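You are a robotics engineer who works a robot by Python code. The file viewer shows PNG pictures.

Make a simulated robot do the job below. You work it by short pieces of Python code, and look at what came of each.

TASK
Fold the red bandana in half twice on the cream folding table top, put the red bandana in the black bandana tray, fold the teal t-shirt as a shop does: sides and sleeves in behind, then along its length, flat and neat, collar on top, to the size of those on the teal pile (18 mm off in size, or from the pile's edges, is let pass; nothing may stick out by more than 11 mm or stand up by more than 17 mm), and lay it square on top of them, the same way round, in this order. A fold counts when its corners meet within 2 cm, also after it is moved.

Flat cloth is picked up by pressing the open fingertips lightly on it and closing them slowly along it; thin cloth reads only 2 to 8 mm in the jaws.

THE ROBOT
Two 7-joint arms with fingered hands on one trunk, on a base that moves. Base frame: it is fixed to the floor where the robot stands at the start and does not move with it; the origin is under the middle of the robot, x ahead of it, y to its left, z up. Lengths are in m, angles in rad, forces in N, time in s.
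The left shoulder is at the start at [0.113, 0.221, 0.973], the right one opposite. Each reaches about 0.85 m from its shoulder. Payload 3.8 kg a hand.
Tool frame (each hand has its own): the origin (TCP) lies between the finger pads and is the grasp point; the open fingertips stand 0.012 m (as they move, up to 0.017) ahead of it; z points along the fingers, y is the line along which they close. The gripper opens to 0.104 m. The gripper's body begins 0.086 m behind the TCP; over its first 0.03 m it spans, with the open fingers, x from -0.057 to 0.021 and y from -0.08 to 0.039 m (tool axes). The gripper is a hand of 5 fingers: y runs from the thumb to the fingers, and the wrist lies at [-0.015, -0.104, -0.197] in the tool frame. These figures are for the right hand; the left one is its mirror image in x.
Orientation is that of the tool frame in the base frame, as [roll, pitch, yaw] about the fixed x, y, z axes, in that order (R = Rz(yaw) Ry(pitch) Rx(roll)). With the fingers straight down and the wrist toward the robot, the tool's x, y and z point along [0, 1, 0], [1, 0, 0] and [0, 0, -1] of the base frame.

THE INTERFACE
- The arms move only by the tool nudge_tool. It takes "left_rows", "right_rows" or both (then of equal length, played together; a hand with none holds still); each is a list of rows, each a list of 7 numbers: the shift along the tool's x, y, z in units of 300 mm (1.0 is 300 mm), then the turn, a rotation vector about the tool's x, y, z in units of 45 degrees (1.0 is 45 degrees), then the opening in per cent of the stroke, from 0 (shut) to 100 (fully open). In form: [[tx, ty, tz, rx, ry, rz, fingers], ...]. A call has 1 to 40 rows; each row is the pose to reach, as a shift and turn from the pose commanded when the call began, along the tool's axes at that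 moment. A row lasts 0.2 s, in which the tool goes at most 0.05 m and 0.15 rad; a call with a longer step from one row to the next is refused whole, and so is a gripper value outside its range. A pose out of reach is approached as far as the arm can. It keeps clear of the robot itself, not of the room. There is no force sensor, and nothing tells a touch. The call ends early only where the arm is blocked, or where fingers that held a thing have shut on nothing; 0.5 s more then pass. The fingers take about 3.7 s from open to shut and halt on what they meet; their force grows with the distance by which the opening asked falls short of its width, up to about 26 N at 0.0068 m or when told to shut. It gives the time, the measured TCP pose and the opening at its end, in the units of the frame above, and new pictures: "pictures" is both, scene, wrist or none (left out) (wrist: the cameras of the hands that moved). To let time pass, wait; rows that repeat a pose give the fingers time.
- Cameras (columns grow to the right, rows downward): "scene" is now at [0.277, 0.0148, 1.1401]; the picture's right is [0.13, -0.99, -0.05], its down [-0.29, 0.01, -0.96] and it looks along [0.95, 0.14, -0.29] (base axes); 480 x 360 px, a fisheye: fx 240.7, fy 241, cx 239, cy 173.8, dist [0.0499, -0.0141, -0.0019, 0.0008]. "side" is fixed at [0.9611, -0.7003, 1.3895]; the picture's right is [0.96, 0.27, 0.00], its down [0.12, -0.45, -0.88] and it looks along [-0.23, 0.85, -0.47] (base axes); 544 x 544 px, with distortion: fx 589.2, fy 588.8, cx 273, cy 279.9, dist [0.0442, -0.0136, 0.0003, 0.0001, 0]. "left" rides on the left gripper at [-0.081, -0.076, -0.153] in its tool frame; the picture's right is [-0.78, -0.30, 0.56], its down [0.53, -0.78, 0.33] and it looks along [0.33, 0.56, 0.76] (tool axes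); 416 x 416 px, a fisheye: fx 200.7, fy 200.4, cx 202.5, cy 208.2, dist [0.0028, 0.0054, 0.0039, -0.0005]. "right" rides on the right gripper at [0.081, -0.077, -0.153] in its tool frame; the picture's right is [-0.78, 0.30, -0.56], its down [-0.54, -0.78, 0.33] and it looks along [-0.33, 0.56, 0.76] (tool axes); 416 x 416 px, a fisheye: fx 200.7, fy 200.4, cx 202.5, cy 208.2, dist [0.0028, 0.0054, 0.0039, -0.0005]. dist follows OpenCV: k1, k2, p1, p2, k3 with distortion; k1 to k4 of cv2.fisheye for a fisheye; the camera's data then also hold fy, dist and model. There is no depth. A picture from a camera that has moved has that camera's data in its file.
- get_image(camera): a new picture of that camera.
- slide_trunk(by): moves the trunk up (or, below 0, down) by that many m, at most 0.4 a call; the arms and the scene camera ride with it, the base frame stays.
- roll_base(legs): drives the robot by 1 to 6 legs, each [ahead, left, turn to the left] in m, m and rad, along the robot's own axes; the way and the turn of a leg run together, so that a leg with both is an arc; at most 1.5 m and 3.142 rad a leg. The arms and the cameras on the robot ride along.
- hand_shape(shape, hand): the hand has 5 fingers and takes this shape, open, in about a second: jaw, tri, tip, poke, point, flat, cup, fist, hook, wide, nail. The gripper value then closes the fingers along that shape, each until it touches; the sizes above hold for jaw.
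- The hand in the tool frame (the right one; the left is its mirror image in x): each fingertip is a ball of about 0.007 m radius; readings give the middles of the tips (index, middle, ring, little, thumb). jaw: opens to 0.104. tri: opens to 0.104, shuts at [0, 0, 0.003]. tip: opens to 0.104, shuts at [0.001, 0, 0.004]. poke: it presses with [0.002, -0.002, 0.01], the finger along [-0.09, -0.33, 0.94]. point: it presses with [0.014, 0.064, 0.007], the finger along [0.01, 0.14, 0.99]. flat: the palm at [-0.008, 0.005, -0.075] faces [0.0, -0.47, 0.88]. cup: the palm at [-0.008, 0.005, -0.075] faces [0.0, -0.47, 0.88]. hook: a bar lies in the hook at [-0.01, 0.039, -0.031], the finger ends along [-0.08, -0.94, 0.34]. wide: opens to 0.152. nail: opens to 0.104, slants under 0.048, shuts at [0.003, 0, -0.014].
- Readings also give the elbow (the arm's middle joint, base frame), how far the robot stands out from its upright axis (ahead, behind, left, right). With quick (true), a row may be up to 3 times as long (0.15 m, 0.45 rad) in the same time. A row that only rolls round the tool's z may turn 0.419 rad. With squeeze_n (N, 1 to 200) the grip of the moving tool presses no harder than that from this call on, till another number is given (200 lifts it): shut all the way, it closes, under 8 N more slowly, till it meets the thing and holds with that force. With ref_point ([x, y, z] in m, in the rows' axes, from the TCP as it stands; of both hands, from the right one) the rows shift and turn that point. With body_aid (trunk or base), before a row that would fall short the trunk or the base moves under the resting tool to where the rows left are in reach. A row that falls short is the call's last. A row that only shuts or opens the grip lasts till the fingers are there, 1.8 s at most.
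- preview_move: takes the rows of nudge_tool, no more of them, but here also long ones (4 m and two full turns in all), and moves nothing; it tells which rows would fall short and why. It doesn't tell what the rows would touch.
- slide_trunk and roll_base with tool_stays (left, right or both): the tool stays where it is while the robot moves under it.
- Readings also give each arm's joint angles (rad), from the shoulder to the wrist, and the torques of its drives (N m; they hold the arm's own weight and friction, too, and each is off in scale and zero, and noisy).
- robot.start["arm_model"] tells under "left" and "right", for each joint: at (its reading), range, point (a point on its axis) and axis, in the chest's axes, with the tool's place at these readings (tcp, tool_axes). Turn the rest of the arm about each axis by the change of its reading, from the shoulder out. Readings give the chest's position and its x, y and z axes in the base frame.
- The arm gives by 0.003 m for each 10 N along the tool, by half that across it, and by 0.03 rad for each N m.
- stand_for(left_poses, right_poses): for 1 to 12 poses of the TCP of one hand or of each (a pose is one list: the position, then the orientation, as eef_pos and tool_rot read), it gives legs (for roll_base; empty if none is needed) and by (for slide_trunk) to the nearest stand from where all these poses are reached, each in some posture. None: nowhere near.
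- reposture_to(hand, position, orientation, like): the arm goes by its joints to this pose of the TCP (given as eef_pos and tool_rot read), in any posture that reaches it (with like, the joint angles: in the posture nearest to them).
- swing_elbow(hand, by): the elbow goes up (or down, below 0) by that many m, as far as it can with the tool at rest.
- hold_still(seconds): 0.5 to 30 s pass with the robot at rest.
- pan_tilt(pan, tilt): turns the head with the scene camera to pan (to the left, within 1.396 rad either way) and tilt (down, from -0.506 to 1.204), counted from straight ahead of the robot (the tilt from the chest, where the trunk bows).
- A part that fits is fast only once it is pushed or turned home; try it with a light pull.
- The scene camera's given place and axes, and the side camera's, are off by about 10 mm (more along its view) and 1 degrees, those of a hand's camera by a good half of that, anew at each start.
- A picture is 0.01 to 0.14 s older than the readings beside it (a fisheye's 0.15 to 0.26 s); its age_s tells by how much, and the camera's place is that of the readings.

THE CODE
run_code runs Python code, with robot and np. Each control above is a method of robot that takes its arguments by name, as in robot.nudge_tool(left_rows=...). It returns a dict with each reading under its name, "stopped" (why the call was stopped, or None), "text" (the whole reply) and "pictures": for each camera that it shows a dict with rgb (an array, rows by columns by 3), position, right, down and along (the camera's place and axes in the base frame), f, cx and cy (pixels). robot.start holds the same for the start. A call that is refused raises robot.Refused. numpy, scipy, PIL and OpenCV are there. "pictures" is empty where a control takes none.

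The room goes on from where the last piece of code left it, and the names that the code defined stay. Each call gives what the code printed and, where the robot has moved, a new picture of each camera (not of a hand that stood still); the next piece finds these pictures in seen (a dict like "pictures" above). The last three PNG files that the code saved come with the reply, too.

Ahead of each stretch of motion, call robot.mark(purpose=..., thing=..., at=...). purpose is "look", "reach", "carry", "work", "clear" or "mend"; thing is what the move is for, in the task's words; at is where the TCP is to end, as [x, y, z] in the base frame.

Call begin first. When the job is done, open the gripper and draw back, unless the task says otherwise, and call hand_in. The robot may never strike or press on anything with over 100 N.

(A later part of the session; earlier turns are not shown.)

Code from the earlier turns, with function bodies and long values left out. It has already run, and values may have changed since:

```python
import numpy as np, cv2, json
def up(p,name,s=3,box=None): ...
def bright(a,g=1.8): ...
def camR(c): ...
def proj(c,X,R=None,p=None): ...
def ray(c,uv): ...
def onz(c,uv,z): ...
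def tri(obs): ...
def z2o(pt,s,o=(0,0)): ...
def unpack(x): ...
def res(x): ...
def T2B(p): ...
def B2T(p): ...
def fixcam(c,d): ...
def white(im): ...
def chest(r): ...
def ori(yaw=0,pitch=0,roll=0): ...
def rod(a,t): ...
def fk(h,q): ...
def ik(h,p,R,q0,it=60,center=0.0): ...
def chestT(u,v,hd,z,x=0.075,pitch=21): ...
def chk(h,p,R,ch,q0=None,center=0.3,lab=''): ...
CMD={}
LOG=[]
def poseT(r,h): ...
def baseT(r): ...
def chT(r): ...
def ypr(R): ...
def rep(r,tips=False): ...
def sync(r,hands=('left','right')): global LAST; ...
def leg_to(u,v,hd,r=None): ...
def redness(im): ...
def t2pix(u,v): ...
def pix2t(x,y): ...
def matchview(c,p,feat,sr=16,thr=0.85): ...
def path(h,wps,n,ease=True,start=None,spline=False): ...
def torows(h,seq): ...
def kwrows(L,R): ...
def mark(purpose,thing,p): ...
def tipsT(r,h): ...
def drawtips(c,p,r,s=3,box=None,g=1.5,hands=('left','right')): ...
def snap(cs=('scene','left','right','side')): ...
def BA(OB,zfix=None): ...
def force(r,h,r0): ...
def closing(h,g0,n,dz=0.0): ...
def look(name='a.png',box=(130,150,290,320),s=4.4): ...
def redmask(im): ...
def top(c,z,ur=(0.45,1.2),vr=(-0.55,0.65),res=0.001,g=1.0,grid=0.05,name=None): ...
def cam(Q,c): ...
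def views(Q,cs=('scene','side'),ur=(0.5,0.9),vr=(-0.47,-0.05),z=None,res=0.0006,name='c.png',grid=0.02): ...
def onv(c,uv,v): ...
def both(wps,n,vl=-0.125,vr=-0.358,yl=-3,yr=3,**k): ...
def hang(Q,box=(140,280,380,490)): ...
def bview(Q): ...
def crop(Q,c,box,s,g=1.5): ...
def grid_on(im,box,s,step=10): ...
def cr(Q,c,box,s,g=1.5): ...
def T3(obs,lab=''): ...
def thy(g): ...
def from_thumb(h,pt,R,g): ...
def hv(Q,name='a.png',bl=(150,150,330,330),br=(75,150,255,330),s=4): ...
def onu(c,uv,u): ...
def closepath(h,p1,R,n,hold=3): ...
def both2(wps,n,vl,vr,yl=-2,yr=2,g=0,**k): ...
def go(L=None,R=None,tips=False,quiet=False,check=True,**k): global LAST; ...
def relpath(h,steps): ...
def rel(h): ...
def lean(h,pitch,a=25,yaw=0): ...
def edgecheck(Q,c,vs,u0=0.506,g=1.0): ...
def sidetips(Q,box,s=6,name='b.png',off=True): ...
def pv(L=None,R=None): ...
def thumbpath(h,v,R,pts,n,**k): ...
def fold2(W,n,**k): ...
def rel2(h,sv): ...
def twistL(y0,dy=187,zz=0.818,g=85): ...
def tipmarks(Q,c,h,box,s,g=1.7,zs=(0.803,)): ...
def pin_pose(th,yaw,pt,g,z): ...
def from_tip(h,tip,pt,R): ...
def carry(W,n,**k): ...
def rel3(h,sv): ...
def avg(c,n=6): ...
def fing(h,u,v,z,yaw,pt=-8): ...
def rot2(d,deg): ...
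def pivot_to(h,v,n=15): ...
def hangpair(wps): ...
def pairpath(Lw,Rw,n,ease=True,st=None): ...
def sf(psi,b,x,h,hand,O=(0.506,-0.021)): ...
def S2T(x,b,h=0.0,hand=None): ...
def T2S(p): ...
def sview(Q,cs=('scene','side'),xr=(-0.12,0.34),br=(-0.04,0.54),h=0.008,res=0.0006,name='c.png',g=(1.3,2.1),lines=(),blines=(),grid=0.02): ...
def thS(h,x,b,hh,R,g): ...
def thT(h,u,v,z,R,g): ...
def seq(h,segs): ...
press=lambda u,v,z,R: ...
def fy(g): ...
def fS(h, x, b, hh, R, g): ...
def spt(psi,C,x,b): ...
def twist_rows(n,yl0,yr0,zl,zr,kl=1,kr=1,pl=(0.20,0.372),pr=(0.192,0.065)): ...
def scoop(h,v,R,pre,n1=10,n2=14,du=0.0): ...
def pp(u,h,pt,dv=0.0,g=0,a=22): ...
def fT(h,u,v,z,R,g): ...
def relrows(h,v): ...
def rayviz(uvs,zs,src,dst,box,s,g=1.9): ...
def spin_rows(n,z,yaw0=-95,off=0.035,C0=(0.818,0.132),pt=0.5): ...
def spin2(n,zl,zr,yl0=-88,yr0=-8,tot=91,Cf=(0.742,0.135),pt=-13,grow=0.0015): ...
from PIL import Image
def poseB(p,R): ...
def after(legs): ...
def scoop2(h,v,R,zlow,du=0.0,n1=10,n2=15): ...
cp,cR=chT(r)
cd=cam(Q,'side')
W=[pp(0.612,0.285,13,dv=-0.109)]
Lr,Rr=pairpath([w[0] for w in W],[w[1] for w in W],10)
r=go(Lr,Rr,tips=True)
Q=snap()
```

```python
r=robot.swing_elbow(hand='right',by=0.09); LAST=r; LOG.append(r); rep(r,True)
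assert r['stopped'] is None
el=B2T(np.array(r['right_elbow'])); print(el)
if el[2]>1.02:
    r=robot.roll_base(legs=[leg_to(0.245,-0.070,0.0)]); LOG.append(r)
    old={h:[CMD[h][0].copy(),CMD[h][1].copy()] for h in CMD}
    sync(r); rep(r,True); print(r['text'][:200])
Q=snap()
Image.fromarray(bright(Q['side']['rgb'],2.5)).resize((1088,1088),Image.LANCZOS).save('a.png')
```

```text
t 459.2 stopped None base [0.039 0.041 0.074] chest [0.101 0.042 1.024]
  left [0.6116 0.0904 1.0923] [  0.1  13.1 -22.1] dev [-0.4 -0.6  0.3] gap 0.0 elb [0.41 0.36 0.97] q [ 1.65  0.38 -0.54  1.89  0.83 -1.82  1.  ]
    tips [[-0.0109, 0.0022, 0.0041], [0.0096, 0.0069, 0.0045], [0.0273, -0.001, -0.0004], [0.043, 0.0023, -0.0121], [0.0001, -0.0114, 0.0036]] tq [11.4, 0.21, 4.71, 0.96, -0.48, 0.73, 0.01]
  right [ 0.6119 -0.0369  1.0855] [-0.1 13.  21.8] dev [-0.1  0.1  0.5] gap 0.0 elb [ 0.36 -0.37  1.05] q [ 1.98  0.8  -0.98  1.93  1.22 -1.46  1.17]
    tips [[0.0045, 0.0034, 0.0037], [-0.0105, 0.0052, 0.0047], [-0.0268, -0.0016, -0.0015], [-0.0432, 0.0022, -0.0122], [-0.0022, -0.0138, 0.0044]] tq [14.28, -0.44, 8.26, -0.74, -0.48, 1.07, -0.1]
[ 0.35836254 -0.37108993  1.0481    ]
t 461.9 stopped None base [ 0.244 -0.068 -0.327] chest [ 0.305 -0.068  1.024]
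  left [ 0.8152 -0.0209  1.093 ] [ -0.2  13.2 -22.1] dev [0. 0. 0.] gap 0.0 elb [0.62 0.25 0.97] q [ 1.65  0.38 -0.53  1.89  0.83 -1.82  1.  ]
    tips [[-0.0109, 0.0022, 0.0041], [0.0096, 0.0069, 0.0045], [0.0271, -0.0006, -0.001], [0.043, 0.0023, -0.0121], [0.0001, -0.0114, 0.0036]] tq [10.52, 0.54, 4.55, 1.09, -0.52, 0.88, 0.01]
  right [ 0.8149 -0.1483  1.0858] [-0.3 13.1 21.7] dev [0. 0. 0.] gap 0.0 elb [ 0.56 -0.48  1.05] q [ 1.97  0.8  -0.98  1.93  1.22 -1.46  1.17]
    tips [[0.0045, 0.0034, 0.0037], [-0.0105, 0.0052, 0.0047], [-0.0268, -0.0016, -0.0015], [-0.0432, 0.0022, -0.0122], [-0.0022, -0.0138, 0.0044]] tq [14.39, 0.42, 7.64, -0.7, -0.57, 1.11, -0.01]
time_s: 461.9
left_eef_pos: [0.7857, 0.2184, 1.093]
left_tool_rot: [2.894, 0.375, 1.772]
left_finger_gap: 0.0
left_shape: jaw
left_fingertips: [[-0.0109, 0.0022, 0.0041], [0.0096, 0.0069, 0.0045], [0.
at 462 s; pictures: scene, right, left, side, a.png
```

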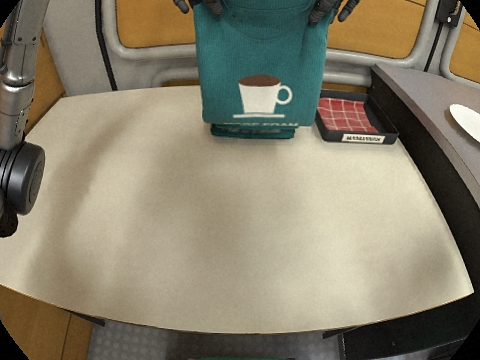

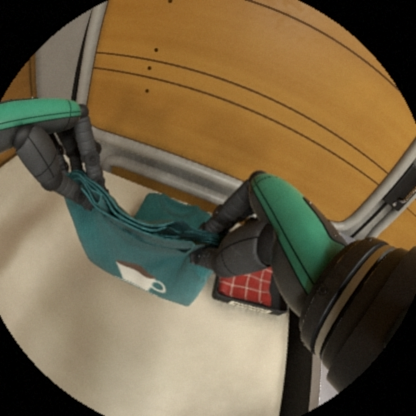

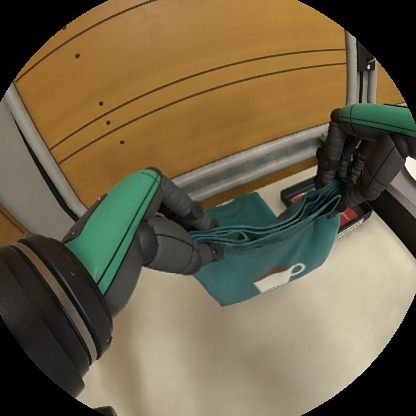

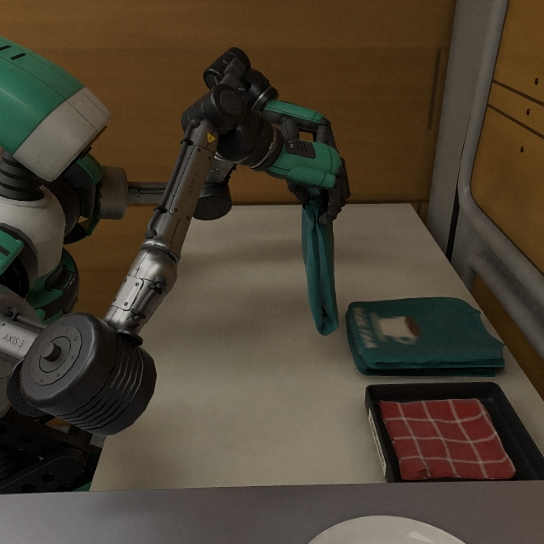

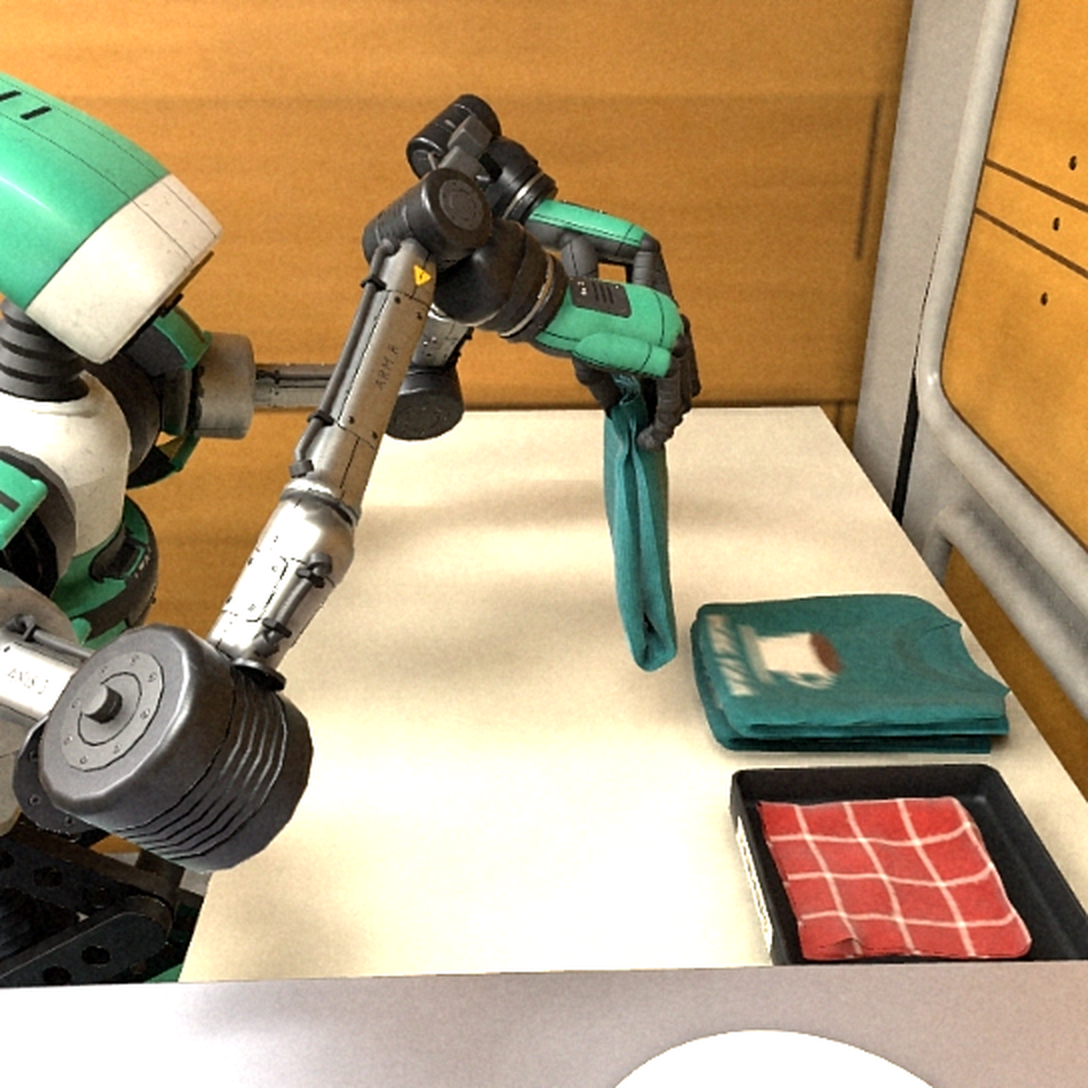

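```python
cd=cam(Q,'side')
D=np.array([0.205,-0.109,0])
for uv in [(30,348),(47,424),(15,325)]:
    for v in (0.0,0.04,0.08,0.12):
        X=onv(cd,uv,v); print(uv,v,X.round(3),proj(cd,T2B(X+D))[0].round(0))
for v in (-0.068,-0.03,0.0): print('waist',onv(cd,(80,283),v).round(3),onv(cd,(75,305),v).round(3))
Qz={'side':dict(Q['side'])}; Qz['side']['rgb']=avg('side',6) if not isinstance(avg('side',1),dict) else avg('side',6)['rgb']
Image.fromarray(cr(Qz,'side',(0,220,180,500),5,6.0)).save('a.png')
print(r['text'][-500:])
rr=robot.stand_for(left_poses=[poseB((1.07,-0.02,0.885),lean('left',-10,22))],right_poses=[poseB((1.07,-0.148,0.885),lean('right',-10,22))]); print(rr['text'])
```

```text
(30, 348) 0.0 [0.295 0.    0.75 ] [130. 381.]
(30, 348) 0.04 [0.277 0.04  0.723] [125. 380.]
(30, 348) 0.08 [0.259 0.08  0.696] [121. 379.]
(30, 348) 0.12 [0.241 0.12  0.669] [118. 377.]
(47, 424) 0.0 [0.295 0.    0.565] [140. 461.]
(47, 424) 0.04 [0.277 0.04  0.53 ] [136. 459.]
(47, 424) 0.08 [0.259 0.08  0.496] [132. 458.]
(47, 424) 0.12 [0.241 0.12  0.461] [129. 456.]
(15, 325) 0.0 [0.278 0.    0.802] [116. 357.]
(15, 325) 0.04 [0.259 0.04  0.777] [112. 356.]
(15, 325) 0.08 [0.24  0.08  0.752] [107. 354.]
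(15, 325) 0.12 [0.221 0.12  0.727] [104. 353.]
waist [ 0.43  -0.068  0.923] [ 0.416 -0.068  0.881]
waist [ 0.418 -0.03   0.903] [ 0.402 -0.03   0.859]
waist [0.408 0.    0.887] [0.392 0.    0.842]
22], [-0.0022, -0.0138, 0.0044]]
right_joint angles: [1.974, 0.799, -0.979, 1.932, 1.222, -1.459, 1.169]
right_joint torques: [14.39, 0.42, 7.64, -0.7, -0.57, 1.11, -0.01]
right_elbow: [0.6779, -0.2972, 1.048]
trunk travel left (down, up): [-0.109, 0.348]
robot x, y, heading: [0.2534, 0.0066, 0.291]
stands out: [0.61, 0.39, 0.39, 0.49]
chest position: [0.3112, 0.0244, 1.0241]
chest axes: [[0.9099, 0.2764, -0.3093], [-0.2908, 0.9568, -0.0005], [0.2958, 0.0904, 0.951]]
head pan, tilt: [0.0, 0.499]
legs: [[0.15, 0.0, 0.0]]
by: 0.0
at 463 s; pictures: scene, side, a.png
```

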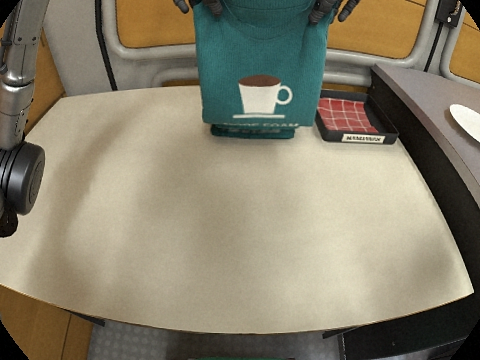

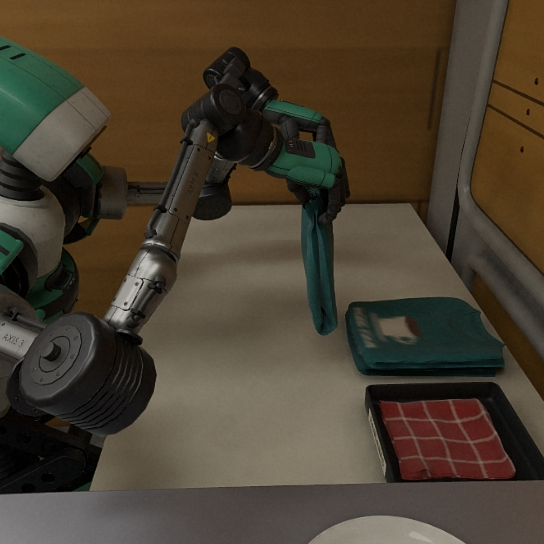

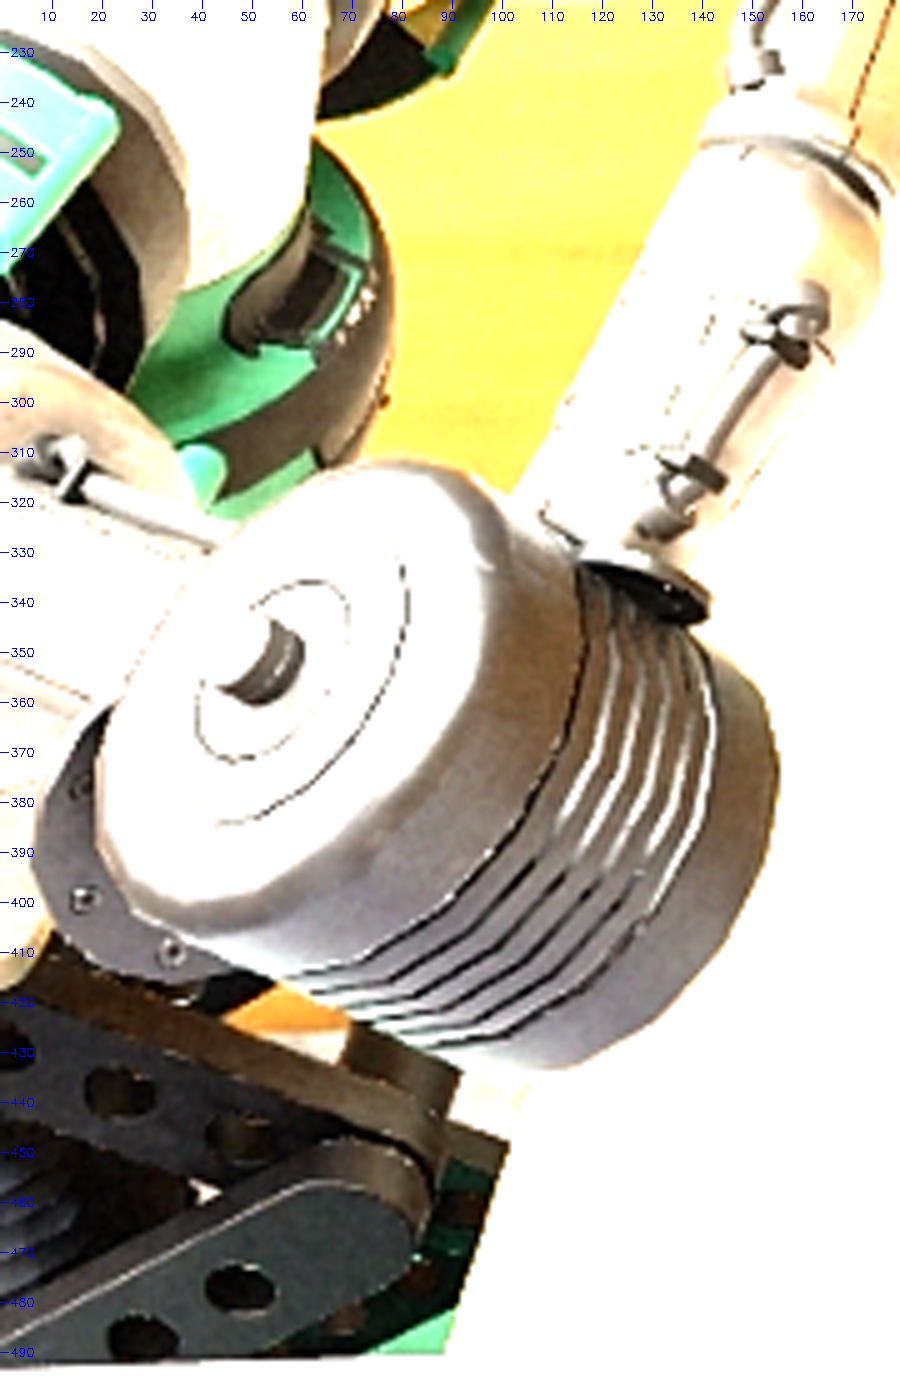

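```python
r=robot.roll_base(legs=[leg_to(0.335,-0.069,0.0)]); LOG.append(r); sync(r); rep(r,True)
Q=snap()
Image.fromarray(cr(Q,'side',(300,180,530,400),5,2.8)).save('a.png')
Image.fromarray(cr(Q,'scene',(170,20,350,190),7,1.6)).save('b.png')
Image.fromarray(np.hstack([cr(Q,'left',(150,150,400,400),3,1.8),cr(Q,'right',(16,150,266,400),3,2.0)])).save('c.png')
```

```text
t 464.7 stopped None base [ 0.337 -0.069  0.189] chest [ 0.396 -0.069  1.024]
  left [ 0.9063 -0.0186  1.0917] [  0.2  13.1 -22.1] dev [0. 0. 0.] gap 0.0 elb [0.71 0.25 0.97] q [ 1.65  0.38 -0.53  1.89  0.83 -1.82  1.  ]
    tips [[-0.0109, 0.0022, 0.0041], [0.0096, 0.0069, 0.0045], [0.0271, -0.0006, -0.001], [0.043, 0.0023, -0.0121], [0.0001, -0.0114, 0.0036]] tq [11.37, 0.2, 4.93, 0.94, -0.44, 0.77, -0.03]
  right [ 0.9072 -0.1461  1.0846] [ 0.1 13.  21.7] dev [0. 0. 0.] gap 0.0 elb [ 0.65 -0.48  1.05] q [ 1.97  0.8  -0.98  1.93  1.22 -1.46  1.17]
    tips [[0.0045, 0.0034, 0.0037], [-0.0105, 0.0052, 0.0047], [-0.0268, -0.0016, -0.0015], [-0.0432, 0.0022, -0.0122], [-0.0013, -0.014, 0.0034]] tq [15.51, -0.23, 8.23, -0.94, -0.35, 1.09, -0.04]
at 465 s; pictures: scene, right, left, side, a.png, b.png, c.png
```

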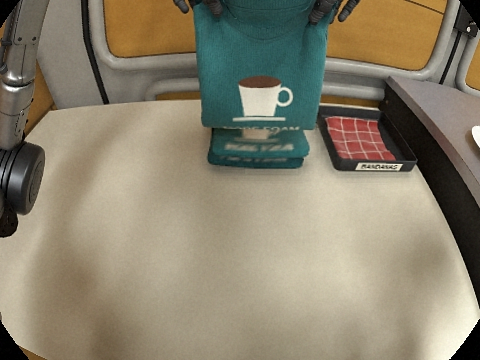

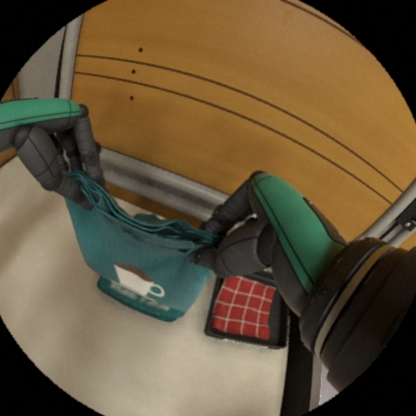

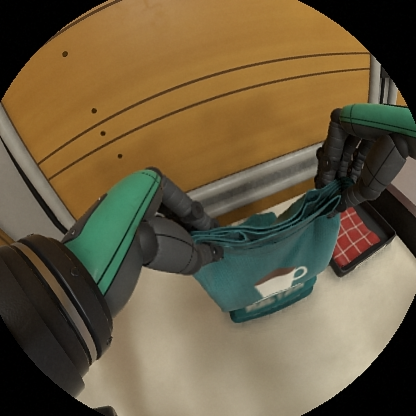

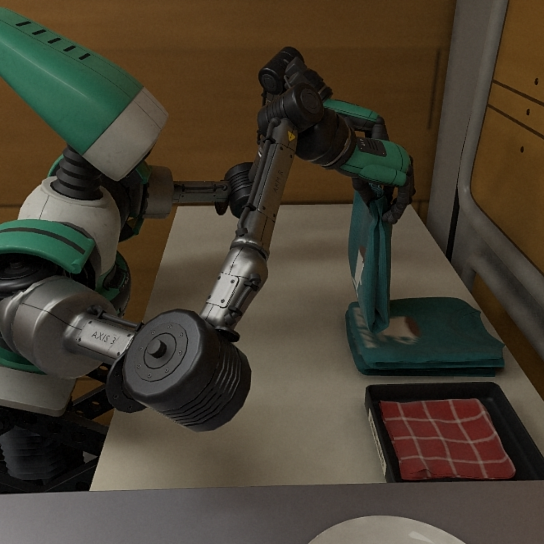

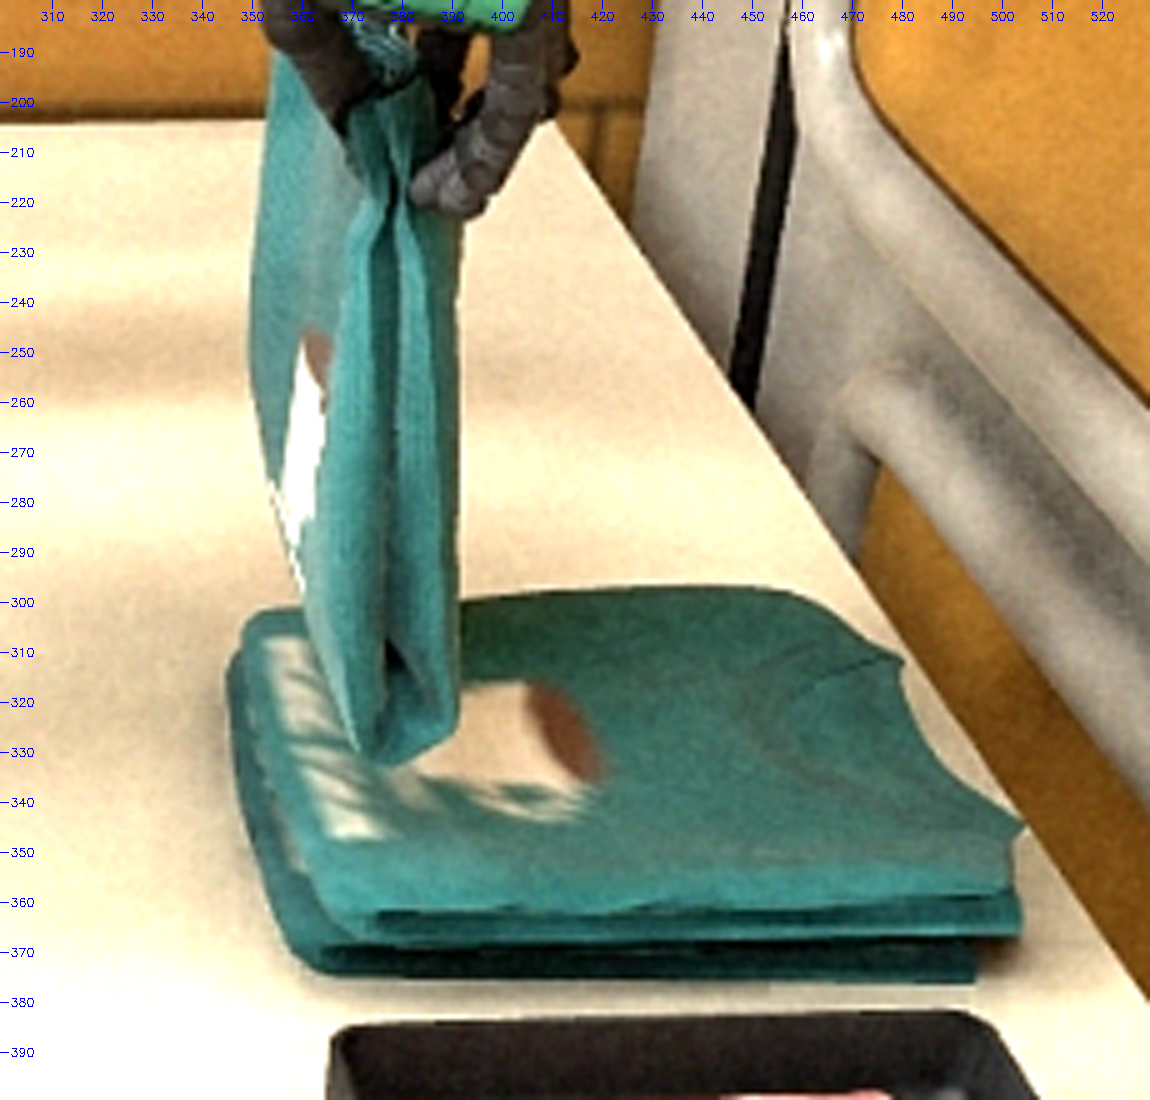

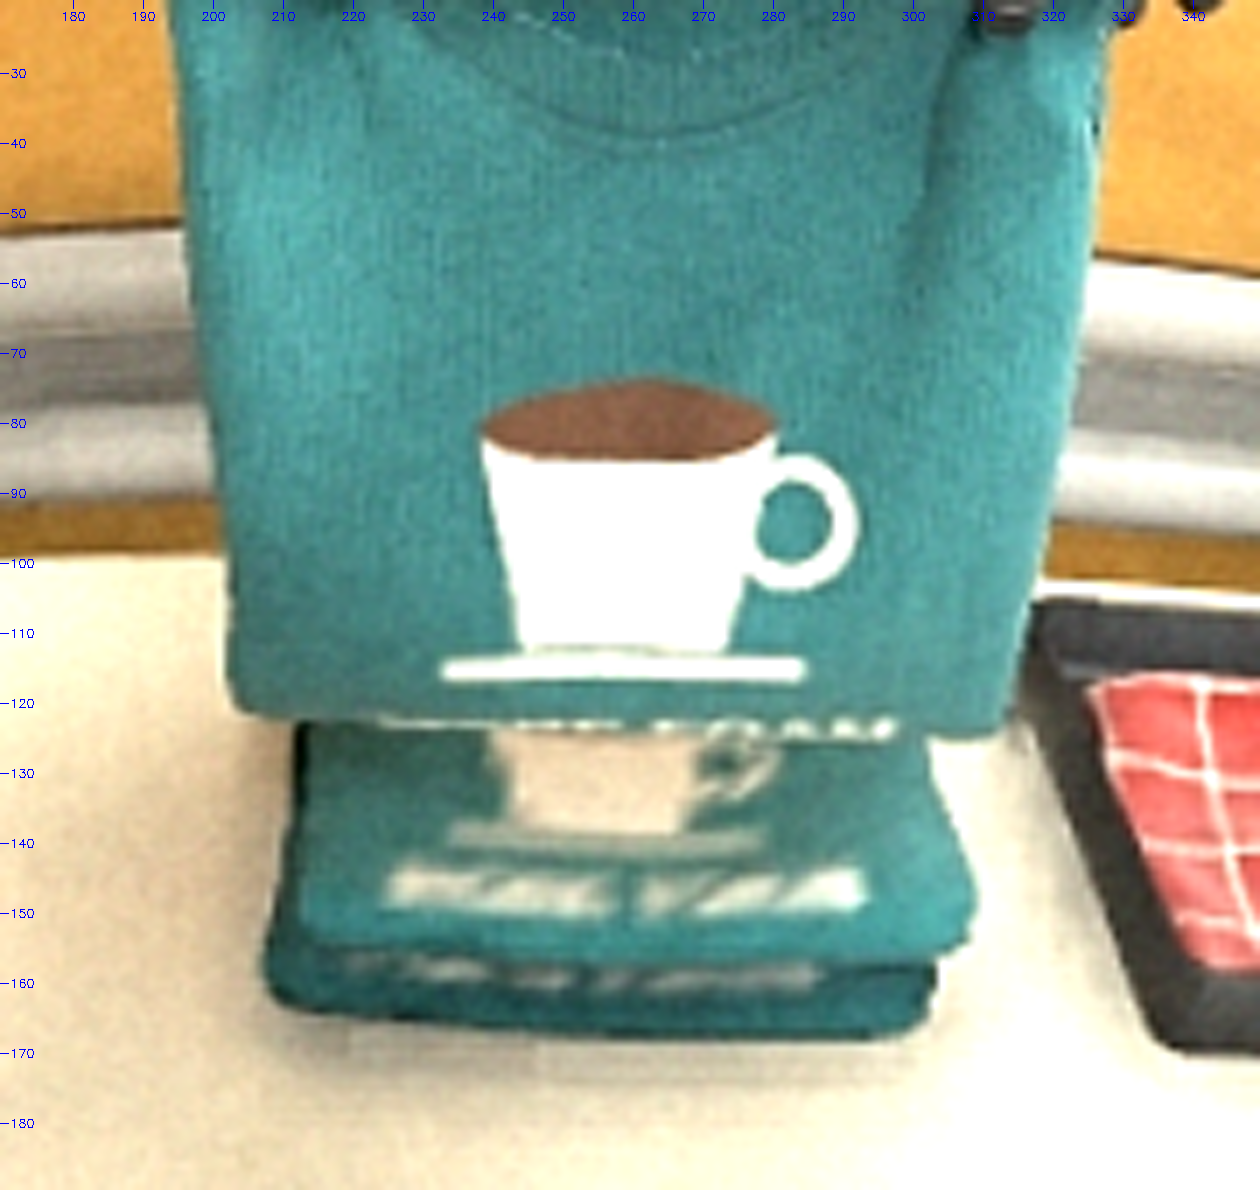

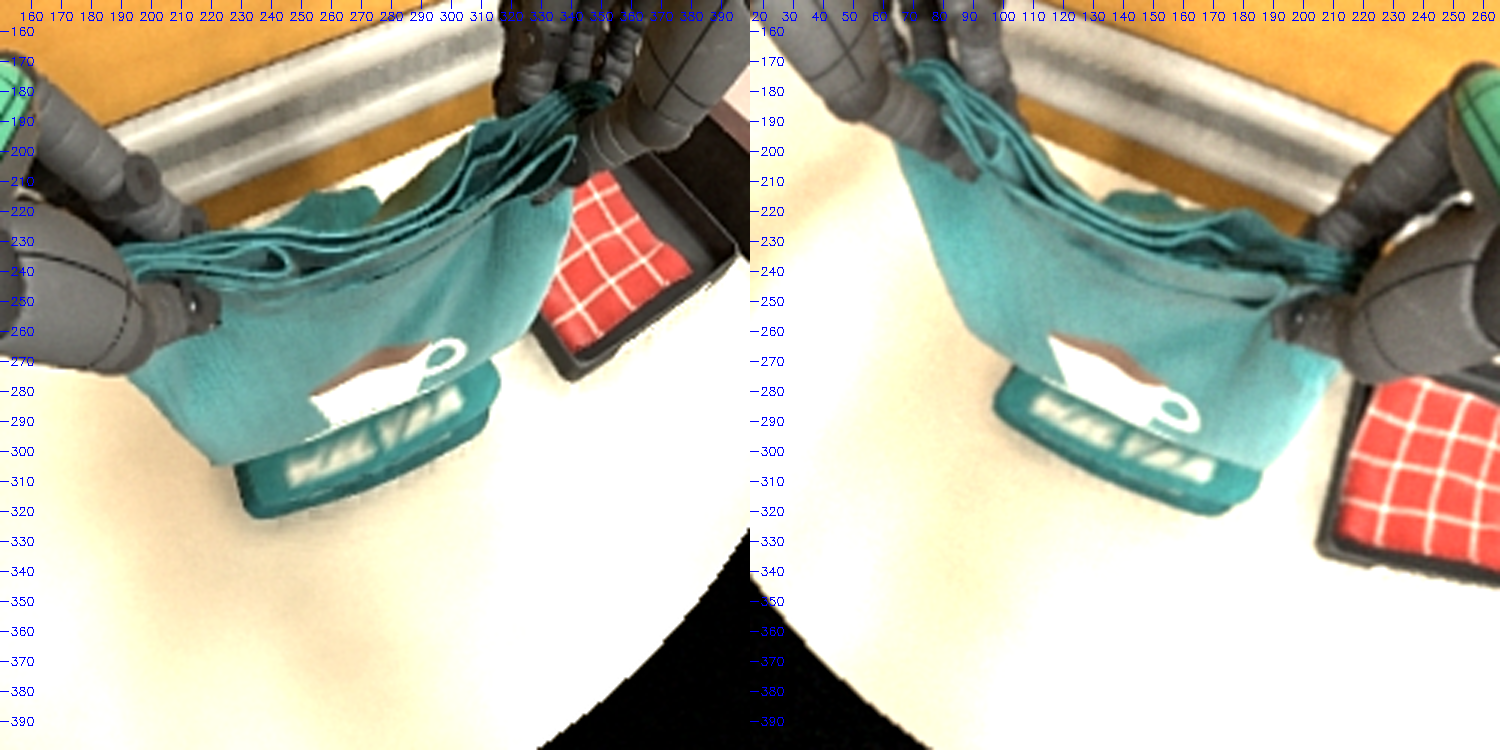

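```python
cl,crr,cs,cd=[cam(Q,c) for c in ('left','right','scene','side')]
T3([(cs,(312.5,124.5)),(cd,(376,333))],'my R bottom')
T3([(cs,(203,121)),(cd,(354,277))],'my L bottom')
T3([(cl,(221,304.5)),(crr,(89,258)),(cs,(202,115))],'my L bottom hands')
T3([(cl,(326,257)),(crr,(187,306)),(cs,(315,118))],'my R bottom hands')
T3([(cs,(308.5,151)),(cd,(366,361))],'pile top R near')
T3([(cs,(212.5,151)),(cd,(349,305))],'pile top L near')
T3([(cs,(302,163)),(cd,(361,372))],'pile bot R near')
T3([(cs,(208,160)),(cd,(345,315))],'pile bot L near')
T3([(cs,(293,149)),(cl,(304,286)),(crr,(169,310))],'text R end near')
T3([(cs,(225,148)),(cl,(246,311)),(crr,(109,286))],'text L end near')
for uv in [(308.8,150),(212,151),(260,156.5)]: print(uv,B2T(onz(cs,uv,0.831)).round(4))
for uv in [(315,116),(202,114)]: print(uv,np.round(onu(cs,uv,0.900),4))
for uv in [(376,333),(391,324),(369,322)]: print(uv,np.round(onv(cd,uv,-0.178),4))
for uv in [(364,359),(372,367),(503,358),(504,345)]: print(uv,np.round(onv(cd,uv,-0.184),4))
```

```text
my R bottom [ 0.9063 -0.1804  0.8898] [array([0.3, 1. ]), array([ 0.7, -0.9])]
my L bottom [0.9031 0.0102 0.8913] [array([1. , 2.7]), array([ 1.3, -2.4])]
my L bottom hands [0.9036 0.0127 0.9111] [array([-1.9, -0.4]), array([1.2, 2.6]), array([-0.5, -1.1])]
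my R bottom hands [ 0.8976 -0.179   0.9153] [array([-2.8,  3.7]), array([3.1, 0.5]), array([ 0.9, -1.9])]
pile top R near [ 0.8947 -0.1809  0.8375] [array([0.3, 0.9]), array([ 0.7, -0.8])]
pile top L near [ 0.8938 -0.0017  0.8351] [array([0.2, 0.6]), array([ 0.4, -0.5])]
pile bot R near [ 0.8902 -0.1726  0.8101] [array([0.3, 0.9]), array([ 0.8, -0.8])]
pile bot L near [0.8911 0.0077 0.8107] [array([0.7, 2.1]), array([ 1.4, -1.8])]
text R end near [ 0.8964 -0.1501  0.8416] [array([-0. ,  0.2]), array([-0.1, -2.2]), array([-1.3,  1.5])]
text L end near [ 0.8945 -0.0238  0.844 ] [array([-0.6, -0.2]), array([-0.2, -0.6]), array([0.2, 1. ])]
(308.8, 150) [ 0.9076 -0.1848  0.831 ]
(212, 151) [9.001e-01 5.000e-04 8.310e-01]
(260, 156.5) [ 0.8864 -0.0889  0.831 ]
(315, 116) [ 0.9    -0.1782  0.9139]
(202, 114) [0.9    0.0111 0.9132]
(376, 333) [ 0.9059 -0.178   0.8865]
(391, 324) [ 0.9277 -0.178   0.9025]
(369, 322) [ 0.8935 -0.178   0.9067]
(364, 359) [ 0.8895 -0.184   0.8421]
(372, 367) [ 0.9034 -0.184   0.8265]
(503, 358) [ 1.1092 -0.184   0.8402]
(504, 345) [ 1.1063 -0.184   0.8649]
at 465 s; pictures: none, as the robot has not moved
```

```python
vL,vR=-0.0215,-0.149
def pq(u,z,pt,dv=0.0,g=0): return ((u,vL+dv,z+0.007),lean('left',pt,22),g),((u,vR+dv,z),lean('right',pt,22),g)
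W=[pq(0.891,1.052,3),pq(0.895,1.036,-1),pq(0.930,1.023,-6),pq(0.972,1.003,-12)]
Lr,Rr=pairpath([w[0] for w in W],[w[1] for w in W],20)
W2=[pq(1.018,0.968,-16),pq(1.055,0.925,-16),pq(1.08,0.882,-14)]
L2,R2=pairpath([w[0] for w in W2],[w[1] for w in W2],16,st=(Lr[-1],Rr[-1]))
print(robot.preview_move(**kwrows(Lr+L2,Rr+R2))['text'][:700])
```

```text
every row is in reach
left fingertips at the last pose, as now bent (base frame): [[1.044, 0.285, 0.889], [1.041, 0.303, 0.88], [1.028, 0.318, 0.881], [1.026, 0.338, 0.885], [1.028, 0.29, 0.889]]
right fingertips at the last pose, as now bent (base frame): [[1.076, 0.179, 0.88], [1.08, 0.167, 0.873], [1.079, 0.148, 0.874], [1.089, 0.131, 0.877], [1.061, 0.169, 0.882]]
at 466 s; pictures: scene, side
```

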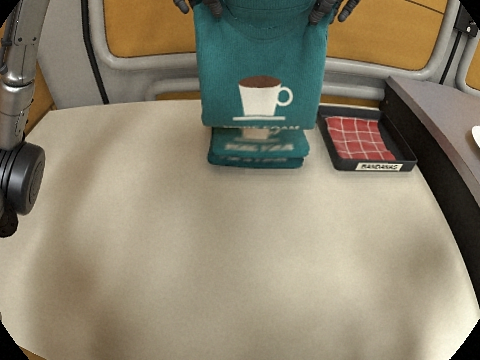

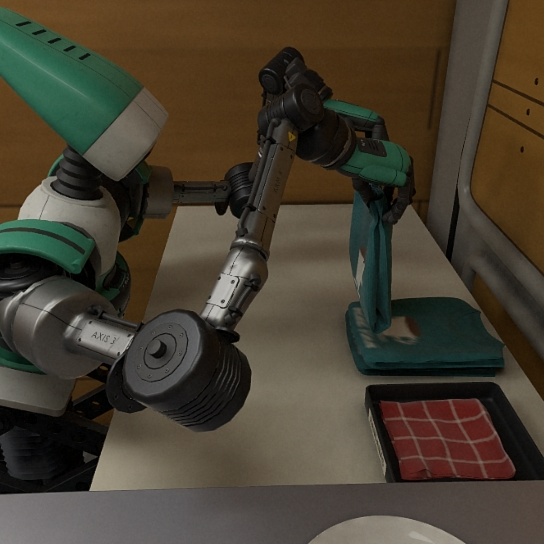

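```python
QA=Q
r=go(Lr,Rr,tips=True)
Q=snap()
Image.fromarray(cr(Q,'side',(314,200,544,400),6,2.8)).save('a.png')
Image.fromarray(cr(Q,'scene',(170,20,350,190),7,1.6)).save('b.png')
Image.fromarray(np.hstack([cr(Q,'left',(150,150,400,400),3,1.8),cr(Q,'right',(16,150,266,400),3,2.0)])).save('c.png')
```

```text
t 470.9 stopped None base [ 0.337 -0.069  0.189] chest [ 0.395 -0.069  1.024]
  left [ 0.9719 -0.022   1.0104] [ -0.  -12.1 -22. ] dev [-0.1 -0.5  0.4] gap 0.0 elb [0.71 0.23 1.  ] q [ 1.76  0.34 -0.74  1.36  1.09 -1.75  0.94]
    tips [[-0.0099, 0.0014, 0.0034], [0.01, 0.007, 0.0053], [0.0271, -0.0006, -0.001], [0.043, 0.0023, -0.0121], [0.0, -0.0107, 0.0049]] tq [13.25, -0.25, 5.26, 2.0, -0.02, 0.5, -0.07]
  right [ 0.9719 -0.1489  1.0033] [  0.2 -11.8  22.3] dev [-0.1  0.1  0.3] gap 0.0 elb [ 0.69 -0.43  1.03] q [ 1.91  0.58 -1.05  1.42  1.39 -1.55  0.96]
    tips [[0.0045, 0.0034, 0.0037], [-0.0105, 0.0052, 0.0047], [-0.0268, -0.0016, -0.0015], [-0.0432, 0.0022, -0.0122], [-0.0019, -0.0146, 0.0034]] tq [17.92, 0.76, 8.23, 1.25, -0.12, 1.13, 0.01]
at 471 s; pictures: scene, right, left, side, a.png, b.png, c.png
```

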